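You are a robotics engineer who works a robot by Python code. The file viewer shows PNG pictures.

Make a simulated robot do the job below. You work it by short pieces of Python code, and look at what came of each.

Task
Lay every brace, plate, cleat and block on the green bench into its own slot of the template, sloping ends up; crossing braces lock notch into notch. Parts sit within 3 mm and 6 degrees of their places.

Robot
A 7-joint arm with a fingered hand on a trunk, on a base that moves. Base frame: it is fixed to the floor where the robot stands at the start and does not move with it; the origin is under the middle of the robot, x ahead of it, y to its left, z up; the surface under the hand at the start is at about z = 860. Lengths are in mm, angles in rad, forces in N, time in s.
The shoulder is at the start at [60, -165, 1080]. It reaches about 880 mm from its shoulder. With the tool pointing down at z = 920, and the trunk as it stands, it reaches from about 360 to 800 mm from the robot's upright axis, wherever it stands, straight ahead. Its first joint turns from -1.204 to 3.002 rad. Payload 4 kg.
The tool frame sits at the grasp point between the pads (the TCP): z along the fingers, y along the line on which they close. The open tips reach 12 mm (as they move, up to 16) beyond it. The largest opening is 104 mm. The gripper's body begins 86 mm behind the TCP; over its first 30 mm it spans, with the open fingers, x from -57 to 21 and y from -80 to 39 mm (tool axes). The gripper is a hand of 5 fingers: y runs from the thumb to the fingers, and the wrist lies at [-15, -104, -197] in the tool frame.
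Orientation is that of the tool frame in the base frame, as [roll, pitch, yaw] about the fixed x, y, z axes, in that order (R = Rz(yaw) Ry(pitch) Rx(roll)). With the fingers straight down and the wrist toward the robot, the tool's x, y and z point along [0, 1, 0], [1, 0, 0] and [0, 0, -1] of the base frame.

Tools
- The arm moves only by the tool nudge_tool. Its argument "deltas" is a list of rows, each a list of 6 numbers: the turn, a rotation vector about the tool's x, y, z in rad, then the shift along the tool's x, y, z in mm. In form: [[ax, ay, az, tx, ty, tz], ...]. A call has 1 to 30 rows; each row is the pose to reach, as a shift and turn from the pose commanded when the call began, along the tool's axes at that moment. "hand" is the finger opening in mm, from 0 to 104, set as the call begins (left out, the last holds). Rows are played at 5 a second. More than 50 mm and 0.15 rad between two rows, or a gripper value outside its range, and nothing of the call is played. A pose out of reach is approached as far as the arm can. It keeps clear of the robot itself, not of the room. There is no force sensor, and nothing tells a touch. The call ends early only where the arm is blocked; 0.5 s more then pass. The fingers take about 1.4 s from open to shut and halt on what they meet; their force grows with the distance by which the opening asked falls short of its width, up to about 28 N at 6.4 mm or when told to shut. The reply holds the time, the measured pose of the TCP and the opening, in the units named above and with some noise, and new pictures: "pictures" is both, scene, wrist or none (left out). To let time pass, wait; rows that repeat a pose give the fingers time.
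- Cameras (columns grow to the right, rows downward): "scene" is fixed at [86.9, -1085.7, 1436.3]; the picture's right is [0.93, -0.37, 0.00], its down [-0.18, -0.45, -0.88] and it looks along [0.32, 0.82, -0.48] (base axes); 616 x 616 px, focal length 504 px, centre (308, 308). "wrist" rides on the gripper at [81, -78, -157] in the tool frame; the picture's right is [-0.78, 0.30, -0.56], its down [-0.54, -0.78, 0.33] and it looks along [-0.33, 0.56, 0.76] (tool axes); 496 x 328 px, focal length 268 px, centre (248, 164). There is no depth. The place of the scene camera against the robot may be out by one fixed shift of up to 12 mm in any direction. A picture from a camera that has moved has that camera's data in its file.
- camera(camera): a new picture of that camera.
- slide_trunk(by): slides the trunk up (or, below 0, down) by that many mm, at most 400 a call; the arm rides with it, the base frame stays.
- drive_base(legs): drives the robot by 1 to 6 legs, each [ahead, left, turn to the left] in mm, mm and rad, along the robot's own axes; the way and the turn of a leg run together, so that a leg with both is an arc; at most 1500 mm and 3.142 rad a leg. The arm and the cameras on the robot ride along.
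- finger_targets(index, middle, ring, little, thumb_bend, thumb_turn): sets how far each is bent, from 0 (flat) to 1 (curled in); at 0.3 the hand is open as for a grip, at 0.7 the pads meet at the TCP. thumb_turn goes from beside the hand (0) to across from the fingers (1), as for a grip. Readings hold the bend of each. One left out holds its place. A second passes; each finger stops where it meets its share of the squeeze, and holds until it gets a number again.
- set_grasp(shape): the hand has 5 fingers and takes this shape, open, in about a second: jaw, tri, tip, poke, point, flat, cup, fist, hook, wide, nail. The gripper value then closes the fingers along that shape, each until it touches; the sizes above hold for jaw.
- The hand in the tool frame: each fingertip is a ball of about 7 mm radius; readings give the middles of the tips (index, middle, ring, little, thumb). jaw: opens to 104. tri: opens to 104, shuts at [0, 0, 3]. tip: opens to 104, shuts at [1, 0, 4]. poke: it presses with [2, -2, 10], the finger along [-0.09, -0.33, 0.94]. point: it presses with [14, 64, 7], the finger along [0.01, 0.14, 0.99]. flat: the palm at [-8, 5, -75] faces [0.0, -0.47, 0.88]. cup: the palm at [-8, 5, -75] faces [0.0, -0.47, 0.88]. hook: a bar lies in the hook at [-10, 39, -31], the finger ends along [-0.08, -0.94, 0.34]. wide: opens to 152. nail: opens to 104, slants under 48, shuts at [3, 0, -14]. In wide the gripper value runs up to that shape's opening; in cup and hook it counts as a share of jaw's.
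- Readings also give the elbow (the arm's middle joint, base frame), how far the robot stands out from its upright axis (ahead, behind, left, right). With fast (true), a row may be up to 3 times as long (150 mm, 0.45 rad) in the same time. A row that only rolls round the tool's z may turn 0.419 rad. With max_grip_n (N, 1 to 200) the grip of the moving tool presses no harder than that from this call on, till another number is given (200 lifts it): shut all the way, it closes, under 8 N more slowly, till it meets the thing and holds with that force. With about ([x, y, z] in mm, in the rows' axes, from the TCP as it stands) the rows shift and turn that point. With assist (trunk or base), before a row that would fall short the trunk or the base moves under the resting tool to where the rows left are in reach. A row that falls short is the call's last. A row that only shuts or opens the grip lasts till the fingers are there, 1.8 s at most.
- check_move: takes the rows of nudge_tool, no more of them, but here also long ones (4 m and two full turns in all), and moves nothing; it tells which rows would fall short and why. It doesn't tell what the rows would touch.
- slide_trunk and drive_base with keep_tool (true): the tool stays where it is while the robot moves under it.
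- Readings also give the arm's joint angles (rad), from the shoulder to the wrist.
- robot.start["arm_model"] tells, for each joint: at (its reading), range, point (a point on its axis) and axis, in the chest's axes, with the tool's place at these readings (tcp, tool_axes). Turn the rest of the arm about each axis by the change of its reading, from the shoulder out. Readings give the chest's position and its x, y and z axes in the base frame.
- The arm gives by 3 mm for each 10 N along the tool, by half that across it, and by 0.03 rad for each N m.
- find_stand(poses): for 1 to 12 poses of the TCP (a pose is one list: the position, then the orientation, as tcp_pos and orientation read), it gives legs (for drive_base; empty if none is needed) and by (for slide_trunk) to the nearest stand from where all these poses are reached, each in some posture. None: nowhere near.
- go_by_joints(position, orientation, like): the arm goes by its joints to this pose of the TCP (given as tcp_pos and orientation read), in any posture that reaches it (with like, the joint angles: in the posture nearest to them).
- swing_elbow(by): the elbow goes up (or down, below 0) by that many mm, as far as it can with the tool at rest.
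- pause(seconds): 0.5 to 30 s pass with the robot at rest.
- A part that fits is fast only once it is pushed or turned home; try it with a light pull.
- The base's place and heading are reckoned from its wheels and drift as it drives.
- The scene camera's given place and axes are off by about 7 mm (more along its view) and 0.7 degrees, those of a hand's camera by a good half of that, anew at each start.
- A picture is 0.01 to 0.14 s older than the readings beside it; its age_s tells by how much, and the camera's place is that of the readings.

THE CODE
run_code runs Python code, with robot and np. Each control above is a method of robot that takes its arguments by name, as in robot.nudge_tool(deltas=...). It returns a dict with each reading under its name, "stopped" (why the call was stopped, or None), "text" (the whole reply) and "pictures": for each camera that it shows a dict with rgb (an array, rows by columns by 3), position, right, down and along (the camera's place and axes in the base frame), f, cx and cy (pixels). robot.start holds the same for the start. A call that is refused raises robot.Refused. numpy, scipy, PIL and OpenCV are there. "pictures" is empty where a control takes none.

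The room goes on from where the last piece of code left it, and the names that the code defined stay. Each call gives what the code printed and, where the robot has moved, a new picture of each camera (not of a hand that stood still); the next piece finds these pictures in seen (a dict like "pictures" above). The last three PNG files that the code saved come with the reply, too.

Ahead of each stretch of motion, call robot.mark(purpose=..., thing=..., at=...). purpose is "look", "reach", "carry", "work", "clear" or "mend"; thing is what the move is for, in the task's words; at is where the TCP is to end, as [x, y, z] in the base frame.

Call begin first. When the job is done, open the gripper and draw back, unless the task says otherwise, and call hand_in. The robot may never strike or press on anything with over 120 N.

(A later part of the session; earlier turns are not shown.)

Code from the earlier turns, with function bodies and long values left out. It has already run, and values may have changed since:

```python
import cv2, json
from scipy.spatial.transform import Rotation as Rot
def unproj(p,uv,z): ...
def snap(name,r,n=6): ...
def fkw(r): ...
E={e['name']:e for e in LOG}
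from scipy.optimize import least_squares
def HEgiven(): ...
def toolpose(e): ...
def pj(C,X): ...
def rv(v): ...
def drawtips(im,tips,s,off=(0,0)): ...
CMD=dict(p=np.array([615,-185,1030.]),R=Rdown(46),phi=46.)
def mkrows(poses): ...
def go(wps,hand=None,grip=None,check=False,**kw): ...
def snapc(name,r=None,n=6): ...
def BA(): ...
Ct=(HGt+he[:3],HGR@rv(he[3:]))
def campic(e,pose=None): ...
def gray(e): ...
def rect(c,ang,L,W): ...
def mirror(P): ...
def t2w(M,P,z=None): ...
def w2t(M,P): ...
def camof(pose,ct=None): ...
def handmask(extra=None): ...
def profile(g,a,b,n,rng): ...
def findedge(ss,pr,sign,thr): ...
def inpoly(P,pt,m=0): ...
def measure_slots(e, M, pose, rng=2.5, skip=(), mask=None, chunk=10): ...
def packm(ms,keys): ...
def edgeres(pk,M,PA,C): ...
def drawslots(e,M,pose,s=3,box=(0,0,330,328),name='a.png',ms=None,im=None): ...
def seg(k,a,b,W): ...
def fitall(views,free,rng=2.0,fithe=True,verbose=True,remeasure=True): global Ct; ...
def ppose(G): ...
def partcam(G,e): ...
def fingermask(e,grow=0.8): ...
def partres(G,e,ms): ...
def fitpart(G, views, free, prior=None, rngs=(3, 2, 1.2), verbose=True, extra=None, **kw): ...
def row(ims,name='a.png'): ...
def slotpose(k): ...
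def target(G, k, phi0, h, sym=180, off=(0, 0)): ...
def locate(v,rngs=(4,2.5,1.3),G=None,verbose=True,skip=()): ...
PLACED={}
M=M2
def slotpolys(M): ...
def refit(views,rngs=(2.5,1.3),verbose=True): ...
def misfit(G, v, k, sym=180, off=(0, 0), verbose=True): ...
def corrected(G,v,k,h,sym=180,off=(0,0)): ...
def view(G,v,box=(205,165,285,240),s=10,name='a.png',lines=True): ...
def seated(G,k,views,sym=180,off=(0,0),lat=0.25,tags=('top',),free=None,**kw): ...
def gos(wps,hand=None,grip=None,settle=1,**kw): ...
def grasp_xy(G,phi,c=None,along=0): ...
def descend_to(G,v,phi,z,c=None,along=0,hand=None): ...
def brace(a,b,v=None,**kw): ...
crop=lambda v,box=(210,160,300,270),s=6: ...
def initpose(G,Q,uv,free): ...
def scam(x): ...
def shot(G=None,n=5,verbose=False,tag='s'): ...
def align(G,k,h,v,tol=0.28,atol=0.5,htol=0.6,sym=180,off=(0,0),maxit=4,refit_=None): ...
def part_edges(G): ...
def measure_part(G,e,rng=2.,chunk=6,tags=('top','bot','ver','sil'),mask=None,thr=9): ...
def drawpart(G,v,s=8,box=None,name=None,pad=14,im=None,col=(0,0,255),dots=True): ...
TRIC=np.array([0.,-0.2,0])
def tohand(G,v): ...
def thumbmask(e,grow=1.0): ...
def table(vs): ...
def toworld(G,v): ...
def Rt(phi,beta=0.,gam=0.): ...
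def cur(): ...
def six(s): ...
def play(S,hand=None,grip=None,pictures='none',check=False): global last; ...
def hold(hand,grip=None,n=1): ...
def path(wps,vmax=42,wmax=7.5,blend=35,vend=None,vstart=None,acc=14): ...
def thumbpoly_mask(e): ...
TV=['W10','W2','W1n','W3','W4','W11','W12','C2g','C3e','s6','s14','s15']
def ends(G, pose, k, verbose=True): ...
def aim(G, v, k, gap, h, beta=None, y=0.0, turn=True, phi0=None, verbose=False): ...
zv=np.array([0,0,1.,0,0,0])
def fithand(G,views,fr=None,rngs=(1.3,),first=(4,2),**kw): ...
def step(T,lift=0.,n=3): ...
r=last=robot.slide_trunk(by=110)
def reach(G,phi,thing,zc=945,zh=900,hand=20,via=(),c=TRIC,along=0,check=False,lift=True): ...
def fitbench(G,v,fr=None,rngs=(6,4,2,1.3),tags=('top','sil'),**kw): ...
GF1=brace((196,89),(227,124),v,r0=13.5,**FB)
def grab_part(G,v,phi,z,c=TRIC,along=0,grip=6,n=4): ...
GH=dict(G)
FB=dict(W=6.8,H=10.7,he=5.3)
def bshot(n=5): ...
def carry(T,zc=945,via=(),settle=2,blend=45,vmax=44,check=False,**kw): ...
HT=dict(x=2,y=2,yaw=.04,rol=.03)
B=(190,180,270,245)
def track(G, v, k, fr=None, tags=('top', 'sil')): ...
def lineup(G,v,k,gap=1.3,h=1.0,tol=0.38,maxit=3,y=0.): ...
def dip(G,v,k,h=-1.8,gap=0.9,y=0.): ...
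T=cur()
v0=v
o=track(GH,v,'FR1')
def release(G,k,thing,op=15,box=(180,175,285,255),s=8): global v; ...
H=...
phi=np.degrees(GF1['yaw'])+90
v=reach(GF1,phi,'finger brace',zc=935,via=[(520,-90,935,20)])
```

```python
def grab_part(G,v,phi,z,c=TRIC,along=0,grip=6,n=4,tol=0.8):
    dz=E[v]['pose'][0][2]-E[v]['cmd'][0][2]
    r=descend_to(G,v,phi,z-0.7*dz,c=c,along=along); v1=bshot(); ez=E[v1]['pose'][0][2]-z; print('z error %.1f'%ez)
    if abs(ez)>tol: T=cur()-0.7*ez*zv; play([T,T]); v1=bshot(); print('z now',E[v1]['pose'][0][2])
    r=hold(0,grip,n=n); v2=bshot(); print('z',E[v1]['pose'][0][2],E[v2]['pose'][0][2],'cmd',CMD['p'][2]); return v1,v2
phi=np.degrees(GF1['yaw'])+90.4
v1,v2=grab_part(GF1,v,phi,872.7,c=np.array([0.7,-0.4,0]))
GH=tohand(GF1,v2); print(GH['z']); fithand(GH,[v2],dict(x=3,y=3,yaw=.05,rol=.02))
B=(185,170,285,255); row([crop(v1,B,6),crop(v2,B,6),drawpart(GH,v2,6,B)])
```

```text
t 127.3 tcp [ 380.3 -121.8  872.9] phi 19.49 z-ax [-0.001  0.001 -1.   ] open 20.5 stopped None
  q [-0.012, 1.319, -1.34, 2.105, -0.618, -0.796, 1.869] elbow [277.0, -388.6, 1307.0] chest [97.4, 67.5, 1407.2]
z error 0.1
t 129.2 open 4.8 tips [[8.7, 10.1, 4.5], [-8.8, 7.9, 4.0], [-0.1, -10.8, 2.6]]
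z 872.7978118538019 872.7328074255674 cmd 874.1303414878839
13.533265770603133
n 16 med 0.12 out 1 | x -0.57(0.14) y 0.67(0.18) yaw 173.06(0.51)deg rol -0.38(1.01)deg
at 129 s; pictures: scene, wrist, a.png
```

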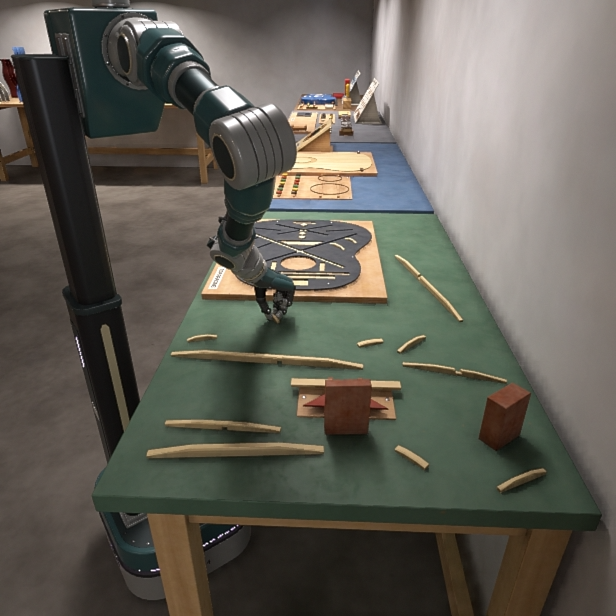

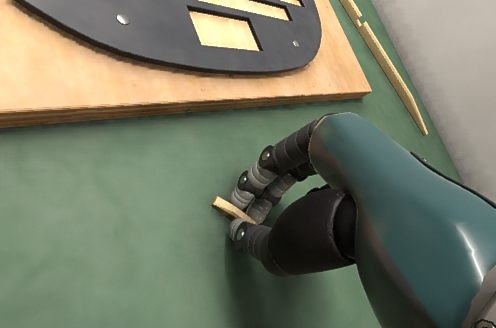

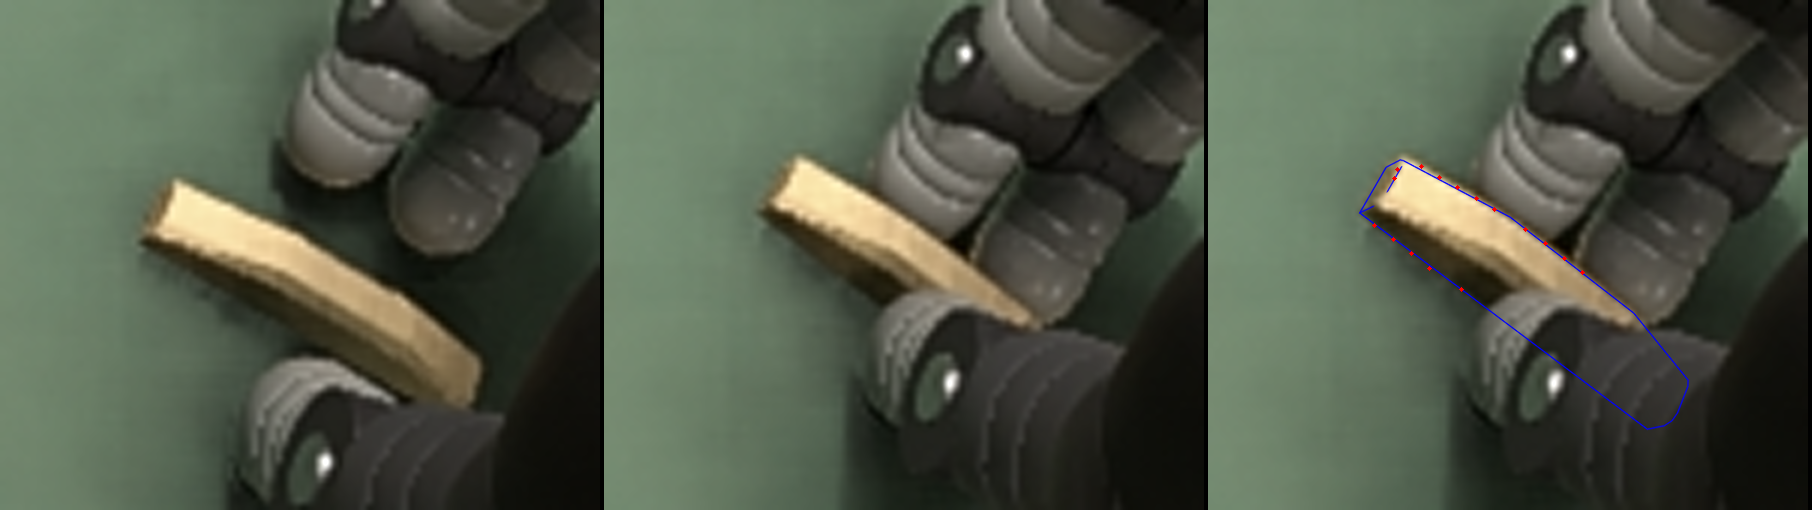

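```python
us=np.array([M[k+'u'] for k in('TR','POP','TB','CA','CB','CC')]); vs_=np.array([M[k+'v'] for k in('TR','POP','TB','CA','CB','CC')]); cl=np.polyfit(vs_,us,1); print(cl)
def mirror_from(a,b):
    M.update({b+'u':2*np.polyval(cl,M[a+'v'])-M[a+'u'],b+'v':M[a+'v']+2*cl[0]*M[a+'u'],b+'a':np.pi-M[a+'a']-2*cl[0],b+'L':M[a+'L'],b+'W':M[a+'W']})
for a,b in (('FR1','FL1'),('FR2','FL2'),('SHR','SHL')): mirror_from(a,b)
T=aim(GH,None,'FL1',1.3,5.,10.,phi0=115); print(T)
robot.mark(purpose='carry',thing='finger brace',at=list(map(float,T[:3])))
up=cur(); up[2]=950
wp=[up,(450,0,975,60),(505,235,985,100,5)]
go(wp,check=True)
```

```text
[0.00028932 0.09723242]
[458.39111408 319.57277177 907.11701433 121.85570698  10.           0.        ]
every row is in reach
fingertips at the last pose, as now bent (base frame): [[496.0, 244.0, 980.0], [513.0, 245.0, 982.0], [526.0, 231.0, 1050.0], [536.0, 232.0, 1056.0], [507.0, 225.0, 982.0]]
at 129 s; pictures: scene, wrist
```

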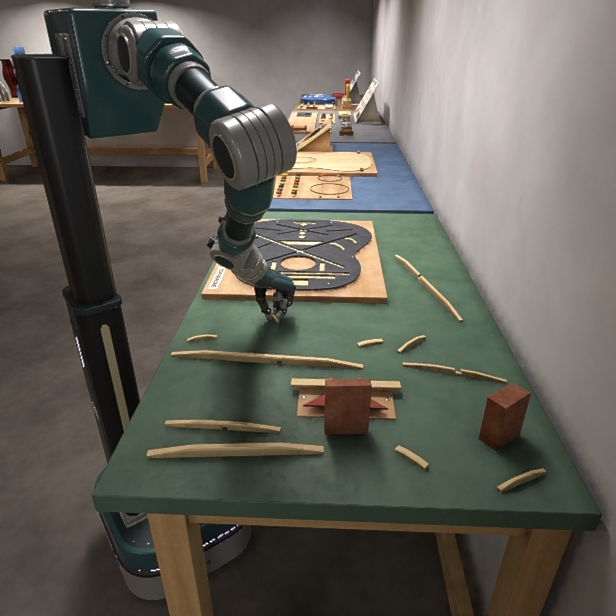

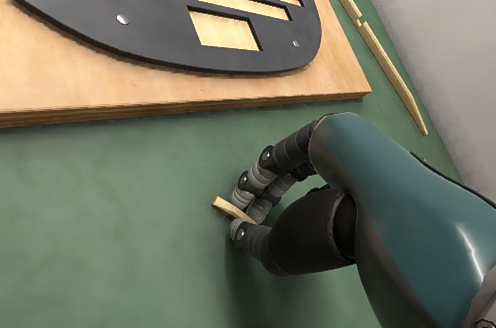

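```python
ims=[]
for c_ in [(505,235,985,100,5),(520,230,985,80,5),(530,250,975,75,5)]:
    ims.append(drawslots(E[v2],M,(np.array(c_[:3],float),Rt(*c_[3:])),1,(0,0,496,328),None,im=np.full((328,496,3),230,np.uint8)*thumbmask(E[v2])[...,None]*fingermask(E[v2])[...,None]))
row(ims)
```

```text
at 129 s; pictures: a.png
```

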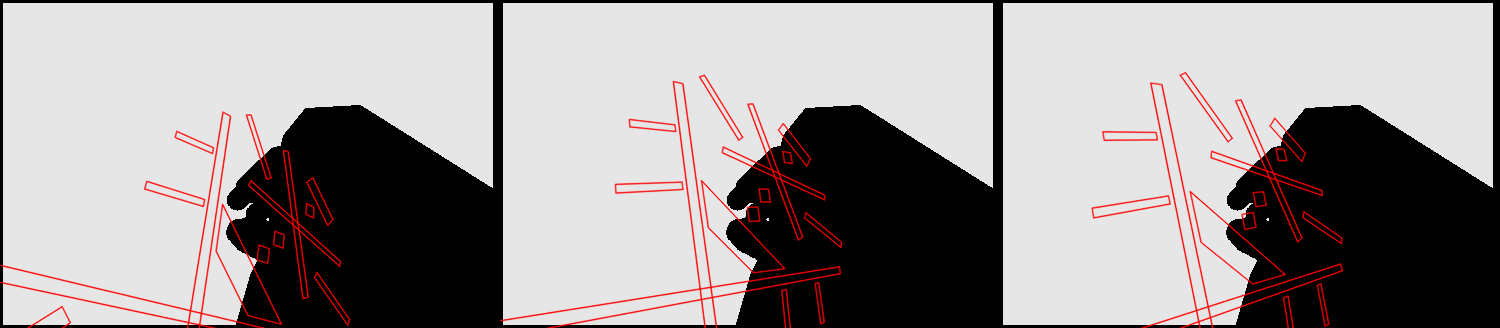

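```python
wp=[up,(450,0,965,50),(510,235,970,85,5)]
r=gos(wp,settle=1,blend=45,vstart=6,acc=10,vmax=44); v=shot(GH,n=8,verbose=True); vL=v; TV.append(v)
fithand(GH,[v],HT)
M['FL3L']=89.; M['FL3u']+=0.9; refit(TV,(3,1.5),verbose=False)
for k in ('FR1','FL1','FR2','FL2','FR3','FL3','X1','X2'): print(k,[round(float(M[k+s]),2) for s in 'uvLW'],round(np.degrees(M[k+'a']),2))
drawslots(E[v],M,E[v]['pose'],3,(0,0,330,328),ms=E[v]['ms']);
```

```text
t 133.2 tcp [510.8 235.5 969.6] phi 84.99 z-ax [ 0.089 -0.006 -0.996] open 3.7 stopped None
  q [0.922, 0.583, -1.52, 1.819, 0.833, -0.77, 0.068] elbow [463.4, -183.1, 1232.5] chest [98.4, 71.4, 1406.6]
s40 n 125 med 0.08 out 0 vs readings [-0.6 -1.9  0.5] [-1.6  0.3  0.5] sd [0.11 0.05 0.1 ] | vs cmd [ 0.74 -1.1   0.06] [ 0.8 -1.4  0.2]
n 13 med 0.46 out 6 | x 1.42(0.14) y 0.51(0.22) yaw 168.09(1.09)deg rol -1.24(1.60)deg
FR1 [148.58, 84.92, 46.72, 7.68] -48.88
FL1 [-149.96, 85.0, 46.57, 7.66] 228.96
FR2 [106.29, 37.44, 62.86, 7.65] -49.04
FL2 [-107.5, 37.58, 62.46, 7.5] 229.09
FR3 [114.34, 175.42, 88.3, 8.75] 11.8
FL3 [-115.84, 175.57, 88.67, 8.7] 168.17
X1 [22.25, 20.16, 390.37, 9.18] 41.01
X2 [-23.35, 19.95, 390.66, 11.71] 138.99
at 133 s; pictures: scene, wrist, a.png
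```

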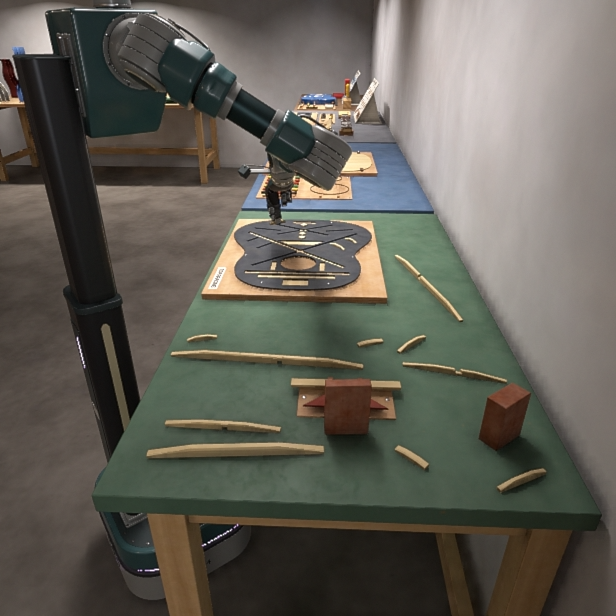

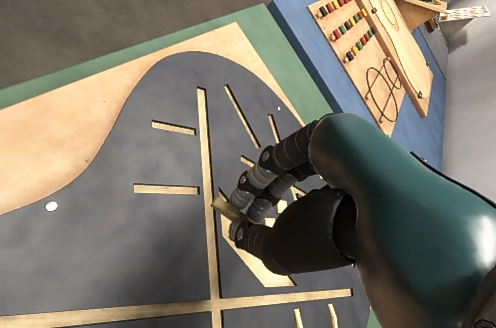

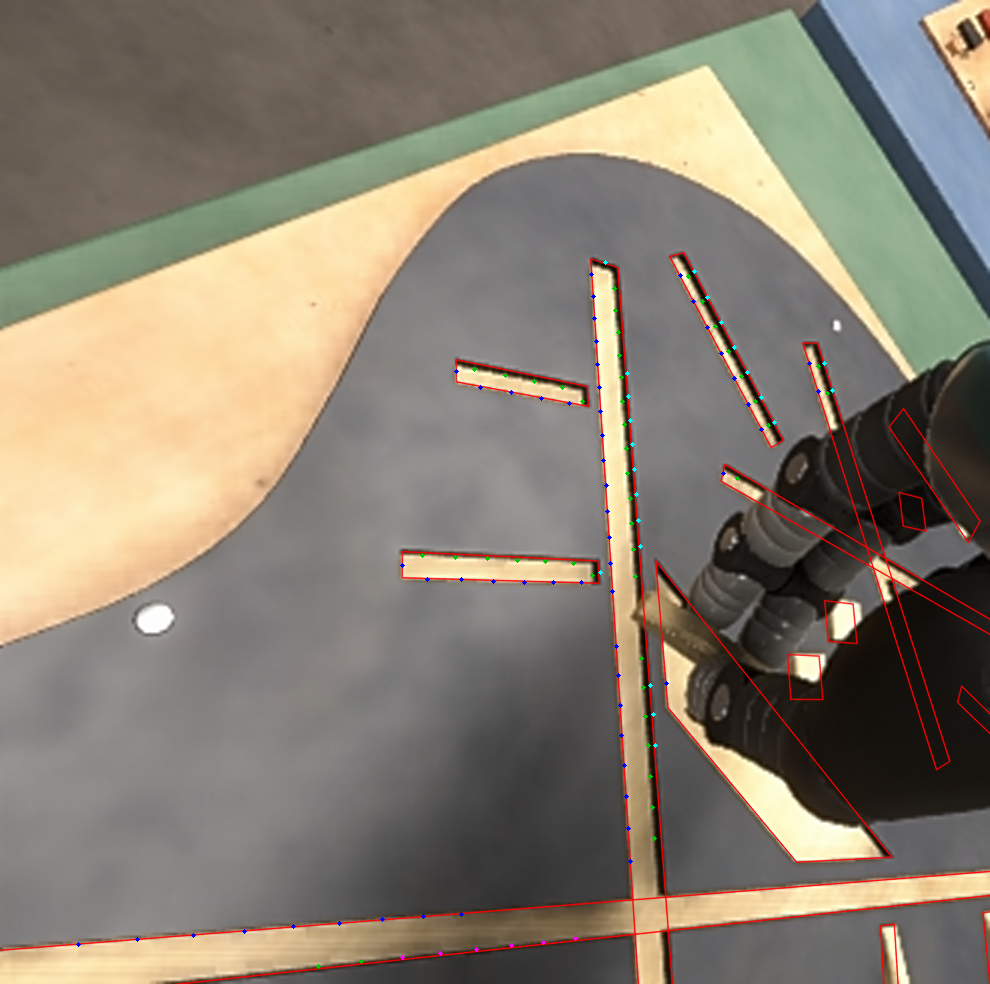

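```python
src=r'''
FEAT={}
def extract_feats(v,spacing=6):
    # outline of the template against the board, and of the board against the bench, where seen from inside; kept in the reference picture's pixels
    e=E[v]; g=gray(e); rgb=e['pic']['rgb'].astype(float); C=camof(e['pose']); cp=campic(e); S=slotpolys(M)
    gs=cv2.GaussianBlur(g,(0,0),1.0); gx=cv2.Sobel(gs,cv2.CV_32F,1,0)/8; gy=cv2.Sobel(gs,cv2.CV_32F,0,1)/8
    ed=cv2.Canny(np.clip(gs,0,255).astype(np.uint8),40,70)>0; mk=cv2.erode(thumbmask(e,3)&fingermask(e,3)&handmask(),np.ones((11,11),np.uint8))>0
    out=[]; used=np.zeros(g.shape,np.uint8)
    def cls(c):
        r_,g_,b_=c
        if r_>g_*1.08 and r_>b_*1.25 and r_>120: return 'w'
        if g_>r_*1.06 and g_>b_*1.04: return 'g'
        if abs(r_-g_)<8 and b_>=g_-3 and 35<g_<170: return 't'
    for y,x in zip(*np.nonzero(ed&mk)):
        if used[y,x]: continue
        n=np.array([gx[y,x],gy[y,x]]); n/=np.linalg.norm(n)+1e-9; p=np.array([x+.5,y+.5]); t_=np.array([-n[1],n[0]])
        ca,cb=[cls(rgb[int(q[1]),int(q[0])]) for q in (p-4*n,p+4*n)]
        if cb!='w' or ca not in('t','g'): continue
        z=M['zt'] if ca=='t' else M['zt']-6.0
        r_=findedge(*profile(g,p-2.5*t_,p+2.5*t_,n,2),1,15)
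        if r_ is None: continue
        p=p+r_[0]*n; W=unproj(cp,p,z); q=w2t(M,W)
        if abs(q[0])>260 or abs(q[1])>330 or np.linalg.norm(W-C[0])>380 or any(inpoly(P,q,8) for P in S.values()): continue
        out_dir=(unproj(cp,p+n,z)-W)*(1 if ca=='t' else -1); tw=unproj(cp,p+t_,z)-W; tw/=np.linalg.norm(tw); out_dir-=tw*(out_dir@tw); out_dir/=np.linalg.norm(out_dir)
        if out_dir@(C[0]-W)>12: continue
        out.append((p,t_,n,M['zt']-z,ca)); cv2.circle(used,(int(x),int(y)),spacing,1,-1)
    FEAT[v]=out; return len(out)
def feats3d():
    P=[];Tn=[];Nn=[];K=[]
    for v,fs in FEAT.items():
        cp=campic(E[v])
        for p,t_,n,dz,ca in fs:
            W=unproj(cp,np.array([p,p+t_,p+n]),M['zt']-dz); tw=W[1]-W[0]; tw/=np.linalg.norm(tw); nw=W[2]-W[0]; nw-=tw*(nw@tw); nw/=np.linalg.norm(nw)
            P.append(W[0]);Tn.append(tw);Nn.append(nw);K.append(1 if ca=='t' else -1)
    return np.array(P),np.array(Tn),np.array(Nn),np.array(K)
def measure_feats(e,pose,rng,mask,F3):
    g=gray(e); C=camof(pose); out=[]
    for i,(W,tw,nw,k) in enumerate(zip(*F3)):
        if (W-C[0])@C[1][:,2]<60 or k*nw@(C[0]-W)>12: continue
        a,b,c=pj(C,[W,W+tw,W+nw]); t_=(b-a)/np.linalg.norm(b-a); n=np.array([-t_[1],t_[0]]); n*=np.sign(n@(c-a))
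        if not all(0<=q[0]<496 and 0<=q[1]<328 and mask[int(q[1]),int(q[0])] for q in (a-4*n,a+4*n,a-3*t_,a+3*t_)): continue
        r_=findedge(*profile(g,a-2.5*t_,a+2.5*t_,n,rng+0.5),1,12)
        if r_ is not None: out.append((W,a+r_[0]*n,n))
    return out
def locate(v,rngs=(4,2.5,1.3),G=None,verbose=True,skip=()):
    e=E[v]; keys=list(slotpolys(M)); PA=np.array(list(slotpolys(M).values())); tp=toolpose(e); d=np.zeros(6)
    if 'pose' in e: d=np.r_[e['pose'][0]-tp[0],Rot.from_matrix(e['pose'][1]@tp[1].T).as_rotvec()]
    e['skip']=tuple(skip)+tuple(PLACED); F3=feats3d() if FEAT and v not in FEAT else None
    base=handmask()&fingermask(e,2)
    if e['r']['shape']!='nail': base&=thumbmask(e,2)
    for rng in rngs:
        pose=(tp[0]+d[:3],rv(d[3:])@tp[1]); ex=[]
        for H in ([G] if G else [])+list(PLACED.values()):
            C=Ct if H.get('hand') else camof(pose); p,R=ppose(H); Q=np.concatenate([np.linspace(a,b,8) for a,b,_,_,_ in part_edges(H)])@R.T+p; Q=Q[(Q-C[0])@C[1][:,2]>30]
            if len(Q)>2: ex.append(pj(C,Q))
        e['mask']=handmask(ex)&base
        e['ms']=measure_slots(e,M,pose,rng,skip=e['skip'],mask=e['mask'])
        fm=measure_feats(e,pose,rng,e['mask'],F3) if F3 is not None and len(e['ms'])<120 else []
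        if len(e['ms'])+len(fm)<4: e['pose']=pose; print('few edges'); return pose
        pk=packm(e['ms'],keys) if e['ms'] else None
        if fm: FW,FU,FN=[np.array([m[i] for m in fm]) for i in range(3)]
        def rr(d):
            C=camof((tp[0]+d[:3],rv(d[3:])@tp[1]))
            return np.r_[edgeres(pk,M,PA,C) if pk else [],0.6*((FU-pj(C,FW))*FN).sum(1) if fm else []]
        def f(d):
            r=rr(d)/(0.15 if rng<2 else 0.4)
            return np.r_[np.sign(r)*np.sqrt(2*np.log1p(r*r/2)),d/[.9,.9,.7,.0013,.0013,.0013]]
        s=least_squares(f,d,x_scale='jac'); d=s.x
    e['pose']=(tp[0]+d[:3],rv(d[3:])@tp[1]); e['fm']=fm; r=rr(d); sd=np.sqrt(np.diag(np.linalg.inv(s.jac.T@s.jac)))
    if verbose or sd[:3].max()>0.3 or np.median(abs(r))>0.15: print(v,'n',len(e['ms']),len(fm),'med %.2f out %d'%(np.median(abs(r)),(abs(r)>0.5).sum()),'vs readings',np.round(d[:3],1),np.round(d[3:]*1e3,1),'sd',np.round(sd[:3],2),'| vs cmd',np.round(e['pose'][0]-e['cmd'][0],2) if 'cmd' in e else '')
    return e['pose']
'''
exec(src); open('lib5.py','w').write(src)
print(extract_feats(vL))
GH.update(x=-0.57,y=0.67,yaw=np.radians(173.06),rol=0.)
T=aim(GH,None,'FL1',1.3,5.,10.,phi0=115); dn=T.copy(); dn[2]=940
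r=gos([dn,T],settle=2,blend=30,vstart=8,acc=10); v=shot(GH,verbose=True)
fithand(GH,[v],HT); o=ends(GH,E[v]['pose'],'FL1'); B=(190,180,270,245); view(GH,v,B,9)
```

```text
68
t 135.5 tcp [457.7 321.3 908.3] phi 122.23 z-ax [ 0.148  0.092 -0.985] open 1.0 stopped None
  q [0.983, 0.272, -1.719, 1.459, 1.36, -0.627, -0.838] elbow [478.4, -73.8, 1223.2] chest [99.4, 72.1, 1407.1]
s41 n 22 50 med 0.04 out 0 vs readings [ 0.3 -0.3 -0. ] [ 0.   1.5 -0.5] sd [0.05 0.04 0.08] | vs cmd [0.09 1.36 0.06]
n 12 med 0.14 out 1 | x -0.32(0.15) y -0.56(0.28) yaw 174.35(0.87)deg rol -0.05(1.32)deg
FL1 lead gap 1.84 y -0.64 h 5.03 | tail gap -0.77 y 0.57 h 12.97 | turn 1.52 roll -1.2
at 136 s; pictures: scene, wrist, a.png
```

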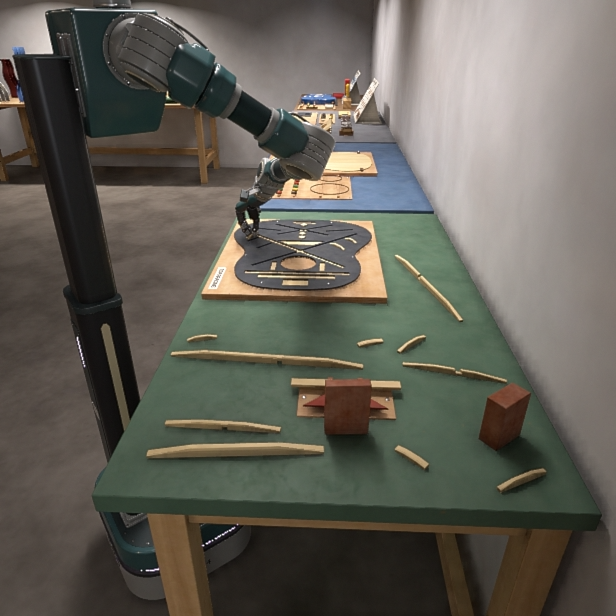

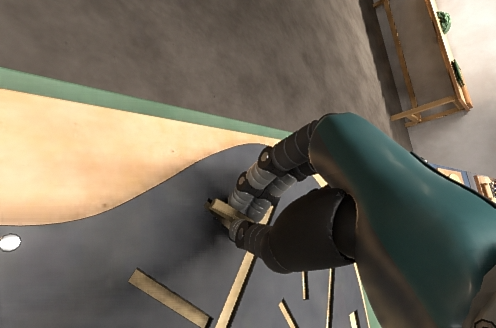

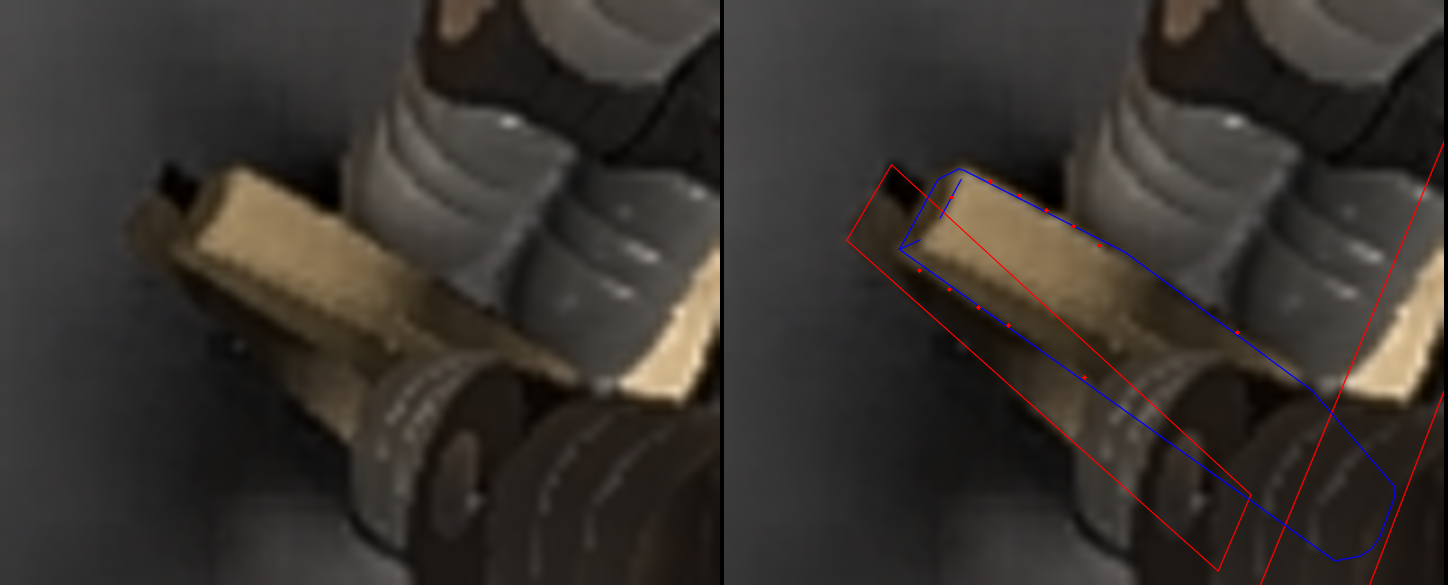

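```python
def bright(v,box,s=10,gain=None):
    a=E[v]['pic']['raw'][box[1]:box[3],box[0]:box[2]]; a=cv2.resize(a.astype(np.float32),None,fx=s,fy=s,interpolation=cv2.INTER_CUBIC)
    g=gain or 240/np.percentile(a[:, :int(a.shape[1]*0.7)].max(2),99); return np.clip(a*g,0,255).astype(np.uint8)
B2=(200,187,260,237); row([bright(k,B2,10) for k in (v2,vL,v)]); print([[E[k]['r']['fingertips'][i] for i in(0,1,4)] for k in (v2,vL,v)])
```

```text
[[[8.7, 10.1, 4.5], [-8.8, 7.9, 4.0], [-0.1, -10.8, 2.6]], [[8.7, 10.1, 4.5], [-8.8, 7.9, 4.0], [-0.1, -9.2, 2.7]], [[8.7, 9.2, 4.3], [-7.6, 8.0, 5.8], [-1.6, -9.6, 3.0]]]
at 136 s; pictures: a.png
```

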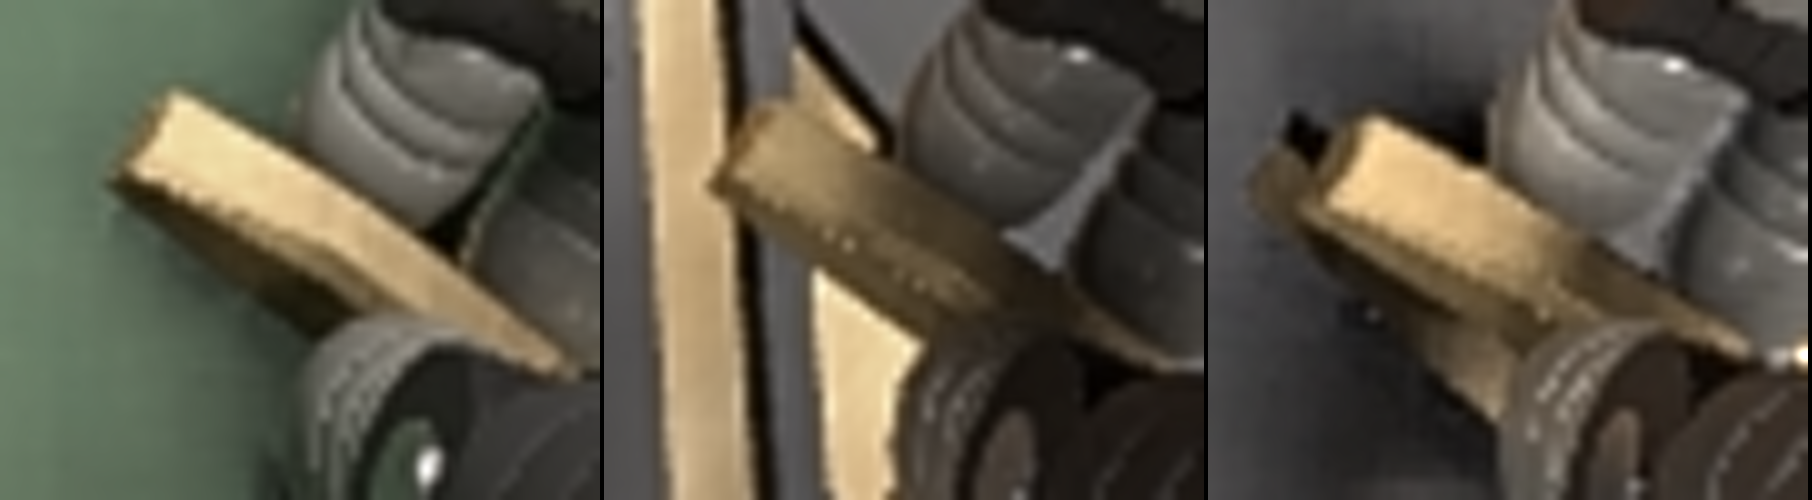

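```python
v,ok=lineup(GH,v,'FL1',maxit=2)
if ok: v,o=dip(GH,v,'FL1')
def view(G,v,box=(205,165,285,240),s=10,name='a.png'):
    e=E[v]; raw=bright(v,box,s); im=drawslots(e,M,e['pose'],s,box,name=None,im=raw.copy()); im=drawpart(G,v,s,box,None,im=im); row([raw,im],name)
view(GH,v,B,9)
```

```text
t 136.5 tcp [458.4 320.9 904.6] phi 120.31 z-ax [ 0.147  0.089 -0.985] open 2.8 stopped None
  q [0.97, 0.274, -1.719, 1.457, 1.325, -0.611, -0.792] elbow [475.6, -79.4, 1218.8] chest [99.4, 72.0, 1407.1]
FL1 lead gap 1.63 y 0.10 h 0.72 | tail gap -0.58 y -0.68 h 8.62 | turn -0.99 roll -1.1
  s42 t 136.5 off[ 0.60  1.05 -0.24  3.06  3.64 -1.59] [0.97, 0.274, -1.719, 1.457, 1.325, -0.611, -0.792]
  s43 t 137.5 off[ 0.64  1.01 -0.01  3.57  4.15 -1.60] dcmd[-0.62 -0.40 -2.52  0.00] dact[-0.57 -0.44 -2.29 -0.01] [0.981, 0.272, -1.742, 1.454, 1.335, -0.59, -0.789]
FL1 lead gap 0.81 y 0.18 h -1.58 | tail gap 0.25 y -0.99 h 6.30 | turn -1.47 roll -1.2
open 2.9
at 138 s; pictures: scene, wrist, a.png
```

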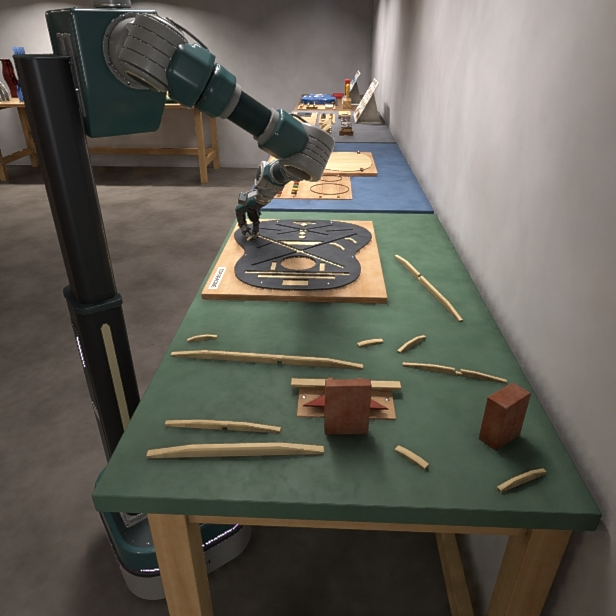

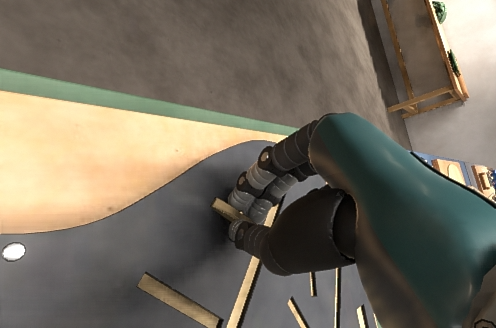

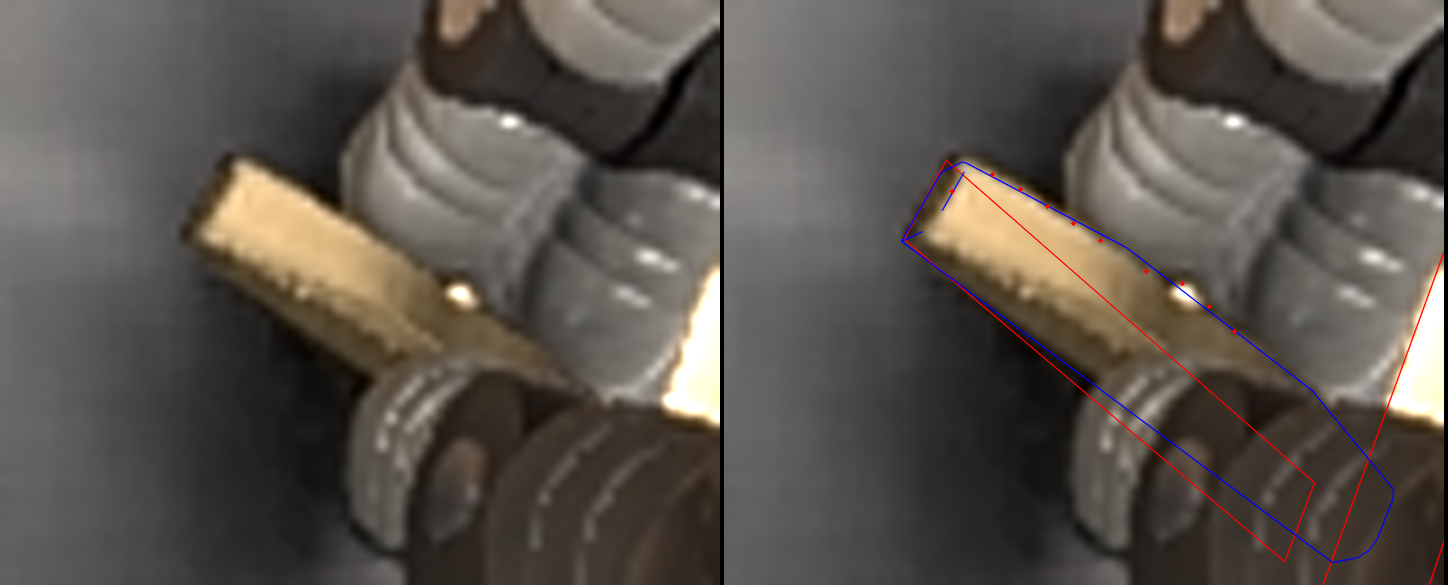

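```python
import inspect
print(GH); o=ends(GH,E[v]['pose'],'FL1'); view(GH,v,(180,175,285,255),8); print(cur())
import sys
```

```text
{'x': -0.22401457217216347, 'y': -0.34720128781280607, 'z': np.float64(13.533265770603133), 'yaw': 3.0236448597224492, 'L': 46.2, 'r0': 13.198116706838054, 'W': 6.8, 'H': 10.7, 'he': 5.3, 'hand': True, 'pit': np.float64(-0.0003841033341560607), 'rol': -0.0009034620566942699, '_ms': {'s43': [(2, np.float64(0.15178863759679623), array([219.81426178, 199.33603239]), array([-0.46338086,  0.88615923]), np.float32(1.0), 1), (2, np.float64(0.32589431879839814), array([222.907579  , 200.96491045]), array([-0.46338086,  0.88615923]), np.float32(1.0), 1), (2, np.float64(0.5), array([225.86551295, 202.85313328]), array([-0.46338086,  0.88615923]), np.float32(1.0), 1), (2, np.float64(0.674105681201602), array([228.82602216, 204.73687207]), array([-0.46338086,  0.88615923]), np.float32(1.0), 1), (2, np.float64(0.8482113624032037), array([231.76828566, 206.65594443]), array([-0.46338086,  0.88615923]), np.float32(1.0), np.float32(0.88883686)), (10, np.float64(0.12219966117854174), array([236.84403898, 210.14854534]), array([-0.60597938,  0.79548035]), np.float32(1.0), np.float32(0.39877516)), (10, np.float64(0.27331979670712503), array([240.85257014, 211.46715999]), array([-0.60597938,  0.79548035]), np.float32(1.0), 1), (10, np.float64(0.42443993223570836), array([243.89912193, 213.99143732]), array([-0.60597938,  0.79548035]), np.float32(1.0), np.float32(0.38192013)), (10, np.float64(0.5755600677642916), array([246.66593485, 216.82652873]), array([-0.60597938,  0.79548035]), np.float32(1.0), np.float32(0.40400553)), (27, np.float64(0.5), array([215.32978907, 201.25871461]), array([0.87228061, 0.48900566]), np.float32(1.0), 1)]}}
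FL1 lead gap 0.81 y 0.18 h -1.58 | tail gap 0.25 y -0.99 h 6.30 | turn -1.47 roll -1.2
[456.62838446 319.65783215 901.46933919 120.45750867  10.           0.        ]
<lambda> (v, box=(210, 160, 300, 270), s=6)
at 138 s; pictures: a.png
```

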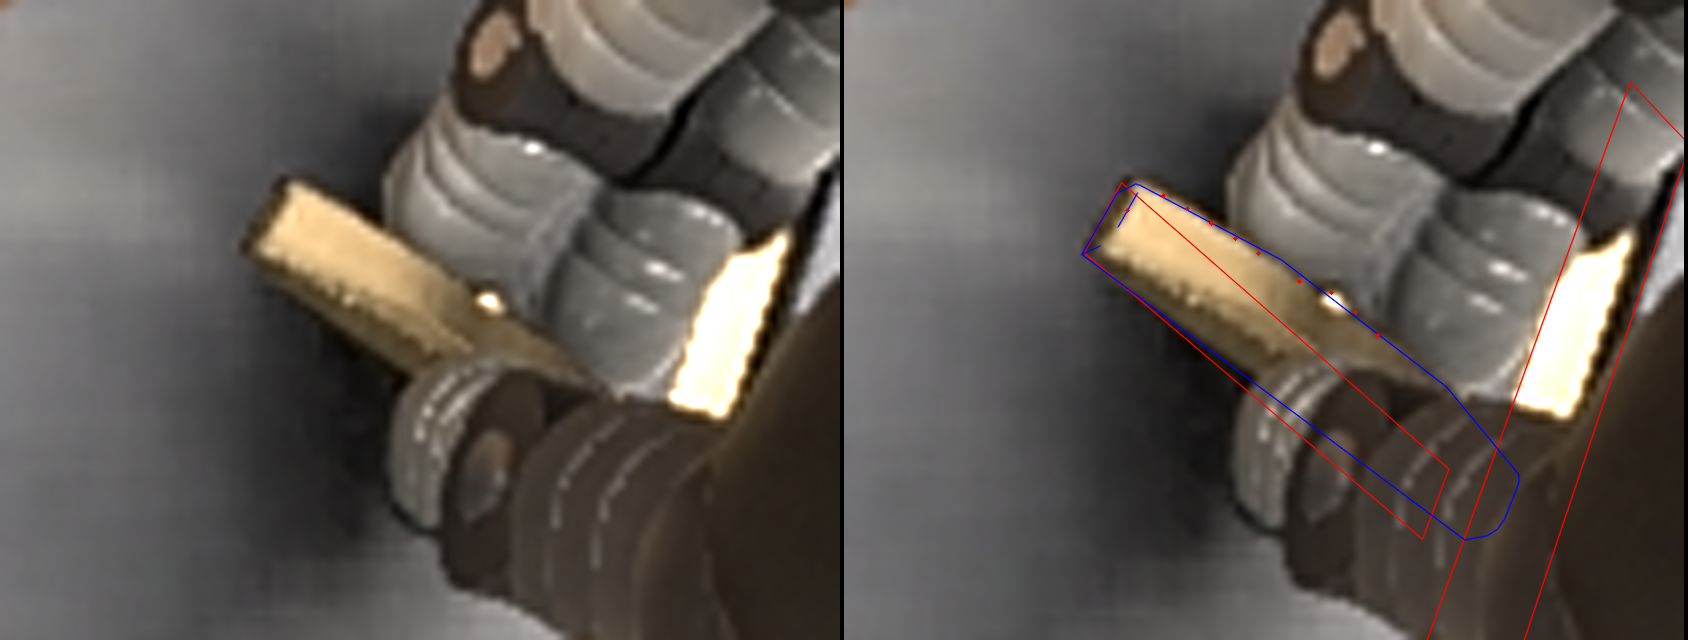

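```python
robot.mark(purpose='carry',thing='finger brace',at=list(map(float,CMD['p'])))
T=cur(); T[:3]+=o['a']*0.45+o['b']*0.25; play([T,T,T]); v0=v; v=shot(GH); table([v0,v]); o=track(GH,v,'FL1'); view(GH,v,(180,175,285,255),8); print(last['opening'])
```

```text
s43 t 137.5 off[ 0.64  1.01 -0.01  3.57  4.15 -1.60] [0.981, 0.272, -1.742, 1.454, 1.335, -0.59, -0.789]
  s44 t 138.2 off[ 0.92  1.21 -0.52  3.46  3.76 -1.83] dcmd[-0.51  0.04  0.00  0.00] dact[-0.24  0.24 -0.51 -0.22] [0.981, 0.271, -1.742, 1.454, 1.332, -0.59, -0.787]
FL1 lead gap 0.89 y 0.45 h -2.06 | tail gap 0.17 y -0.59 h 5.83 | turn -1.31 roll -1.2
3.9
at 138 s; pictures: scene, wrist, a.png
```

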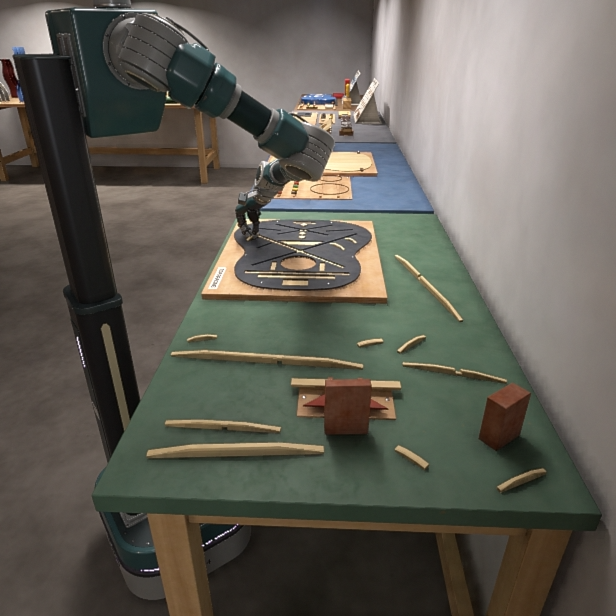

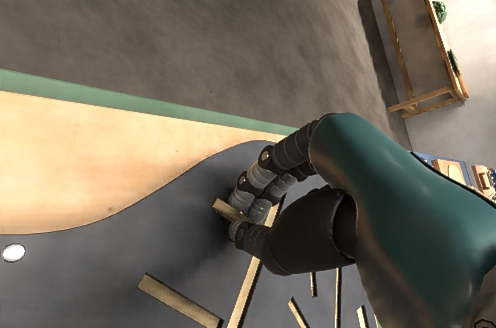

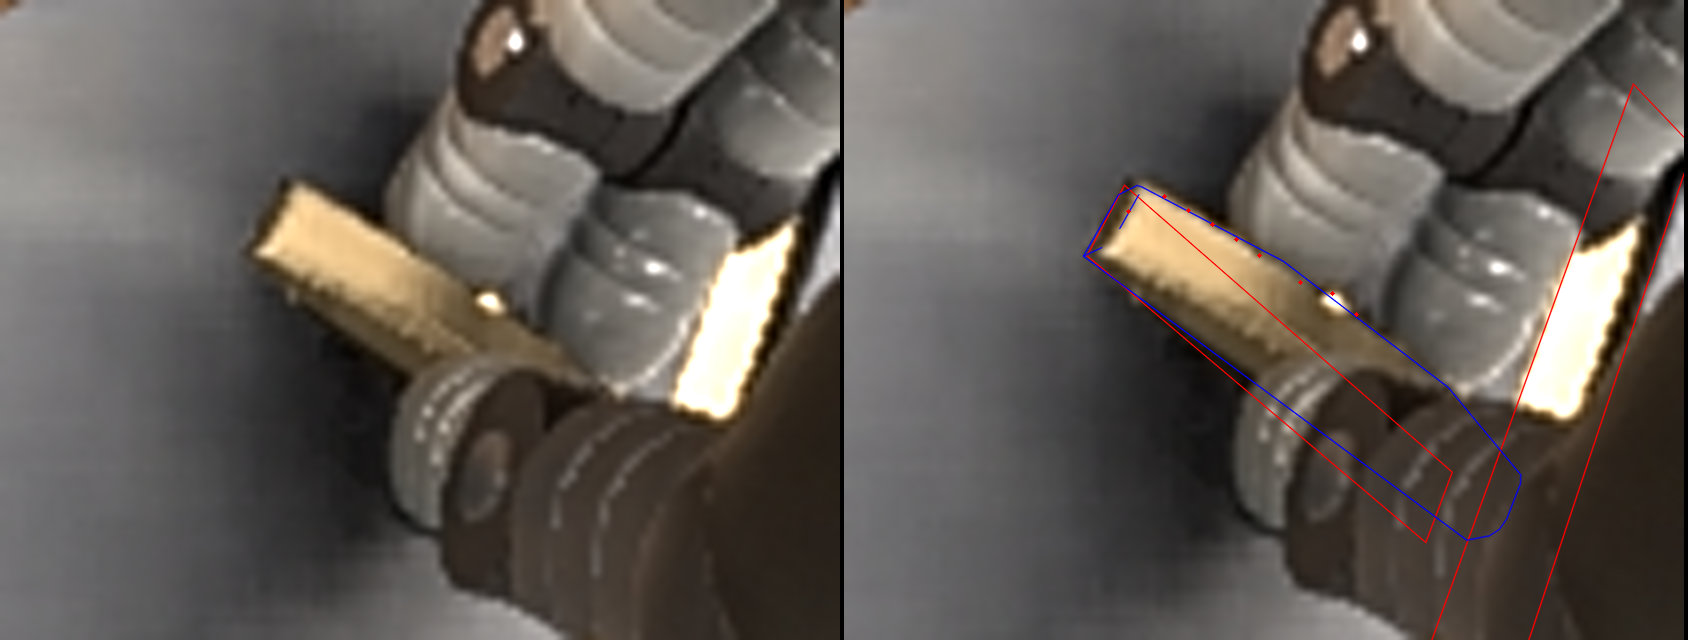

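```python
H=release(GH,'FL1','finger brace')
```

```text
t 139.7 open 14.2 tips [[8.8, 14.1, 4.0], [-8.8, 15.4, 3.6], [-0.1, -16.4, 3.3]]
n 11 med 0.05 out 0 | x 459.05(0.20) y 322.00(0.24) z 881.23(0.51) yaw 24.37(0.54)deg pit 1.66(1.02)deg rol 0.21(1.58)deg
FL1 off along -0.11 across 0.09 height -4.57 turn -0.56 deg; pitch -1.66 roll 0.21 world [-0.14  0.04 -4.57]
at 140 s; pictures: scene, wrist, a.png
```

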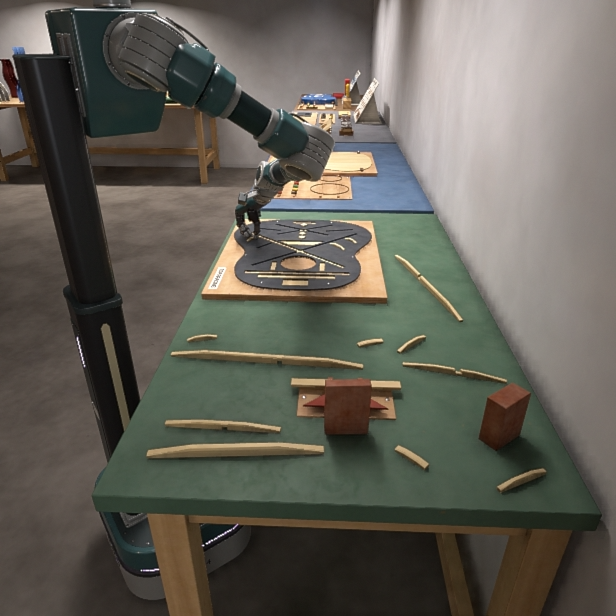

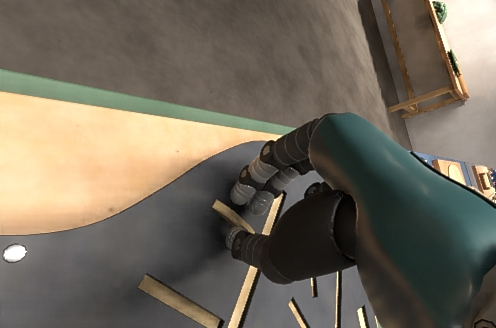

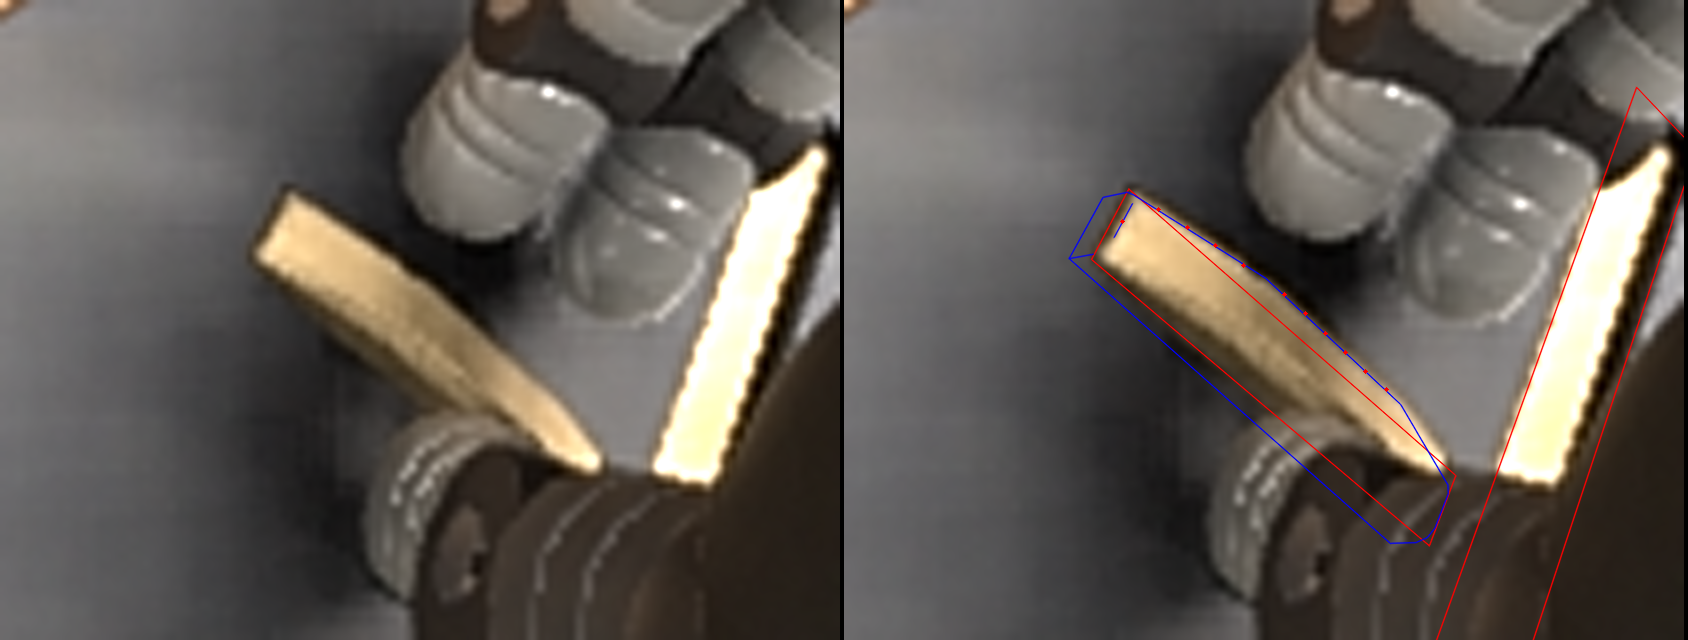

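```python
PLACED['FL1']=H
print(FB, PLACED.keys())
GF3=brace((179,-147),(241,-153),**FB); GF3.update(L=61.9,r0=18); print(GF3)
print(M['zt'], {k:(np.round(slotpose(k)[0],1),round(slotpose(k)[1],1)) for k in slotpolys(M)})
print(last['chest'] if 'chest' in last else last.keys())
reach(GF3,84.5,'finger brace',via=[(480,-20,945,105),(350,-150,945,90)],check=True)
reach(GF3,84.5,'finger brace',check=True)
for k,P in slotpolys(M).items(): print(k,np.round(np.linalg.norm(P[1]-P[0]),1),np.round(np.linalg.norm(P[2]-P[1]),1))
```

```text
{'W': 6.8, 'H': 10.7, 'he': 5.3} dict_keys(['CA', 'CB', 'CC', 'FR2', 'FR1', 'FL1'])
{'x': np.float64(210.0), 'y': np.float64(-150.0), 'z': 859.2, 'yaw': -0.0964737751825869, 'L': 61.9, 'W': 6.8, 'H': 10.7, 'he': 5.3, 'r0': 18}
885.8047955309335 {'X1': (array([590.1, 192.6, 885.8]), np.float64(17.0)), 'X2': (array([548.3, 211. , 885.8]), np.float64(115.0)), 'T1': (array([639.4, 343.4, 885.8]), np.float64(4.0)), 'T2': (array([627.3, 348.9, 885.8]), np.float64(127.9)), 'FR1': (array([731.8, 200.3, 885.8]), np.float64(-72.9)), 'FL1': (array([459.2, 322. , 885.8]), np.float64(-155.1)), 'FR2': (array([673.9, 174.2, 885.8]), np.float64(-73.1)), 'FL2': (array([478.6, 261.4, 885.8]), np.float64(-154.9)), 'FR3': (array([737.4, 296.9, 885.8]), np.float64(-12.2)), 'FL3': (array([527.2, 390.8, 885.8]), np.float64(144.1)), 'SHR': (array([578.1,  60.1, 885.8]), np.float64(66.0)), 'SHL': (array([458.1, 113.4, 885.8]), np.float64(65.9)), 'TR': (array([500.4,  47.6, 885.8]), np.float64(-24.1)), 'POP': (array([491. ,  26.6, 885.8]), np.float64(-24.1)), 'NB': (array([477.3,  -4. , 885.8]), np.float64(-23.7)), 'TB': (array([661.4, 408.8, 885.8]), np.float64(-24.1)), 'CA': (array([602.6, 277. , 885.8]), np.float64(21.0)), 'CB': (array([615.7, 306.3, 885.8]), np.float64(20.7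)), 'CC': (array([648.3, 379.5, 885.8]), np.float64(20.7)), 'BP': (array([587.5, 243.2, 885.8]), np.float64(-24.0))}
dict_keys(['stopped', 'text', 'time', 'tcp_pos', 'orientation', 'opening', 'shape', 'bend', 'fingertips', 'joint angles', 'elbow', "joints allow a turn about the tool's z of", 'trunk travel left (down, up)', 'robot x, y, heading', 'stands out', 'chest position', 'chest axes', 'pictures'])
every row is in reach
fingertips at the last pose, as now bent (base frame): [[203.0, -135.0, 896.0], [221.0, -136.0, 896.0], [235.0, -158.0, 958.0], [247.0, -161.0, 964.0], [209.0, -166.0, 897.0]]
every row is in reach
fingertips at the last pose, as now bent (base frame): [[203.0, -135.0, 896.0], [221.0, -136.0, 896.0], [235.0, -158.0, 958.0], [247.0, -161.0, 964.0], [209.0, -166.0, 897.0]]
X1 390.4 9.2
X2 390.7 11.7
T1 195.7 7.8
T2 196.2 10.2
FR1 46.7 7.7
FL1 46.6 7.7
FR2 62.9 7.6
FL2 62.5 7.5
FR3 88.3 8.8
FL3 88.7 8.7
SHR 56.5 12.6
SHL 56.4 12.6
TR 276.2 13.6
POP 200.4 19.5
NB 64.3 31.3
TB 72.8 18.8
CA 16.8 16.7
CB 16.8 16.6
CC 16.7 16.7
BP 74.5 49.9
at 140 s; pictures: scene, wrist
```

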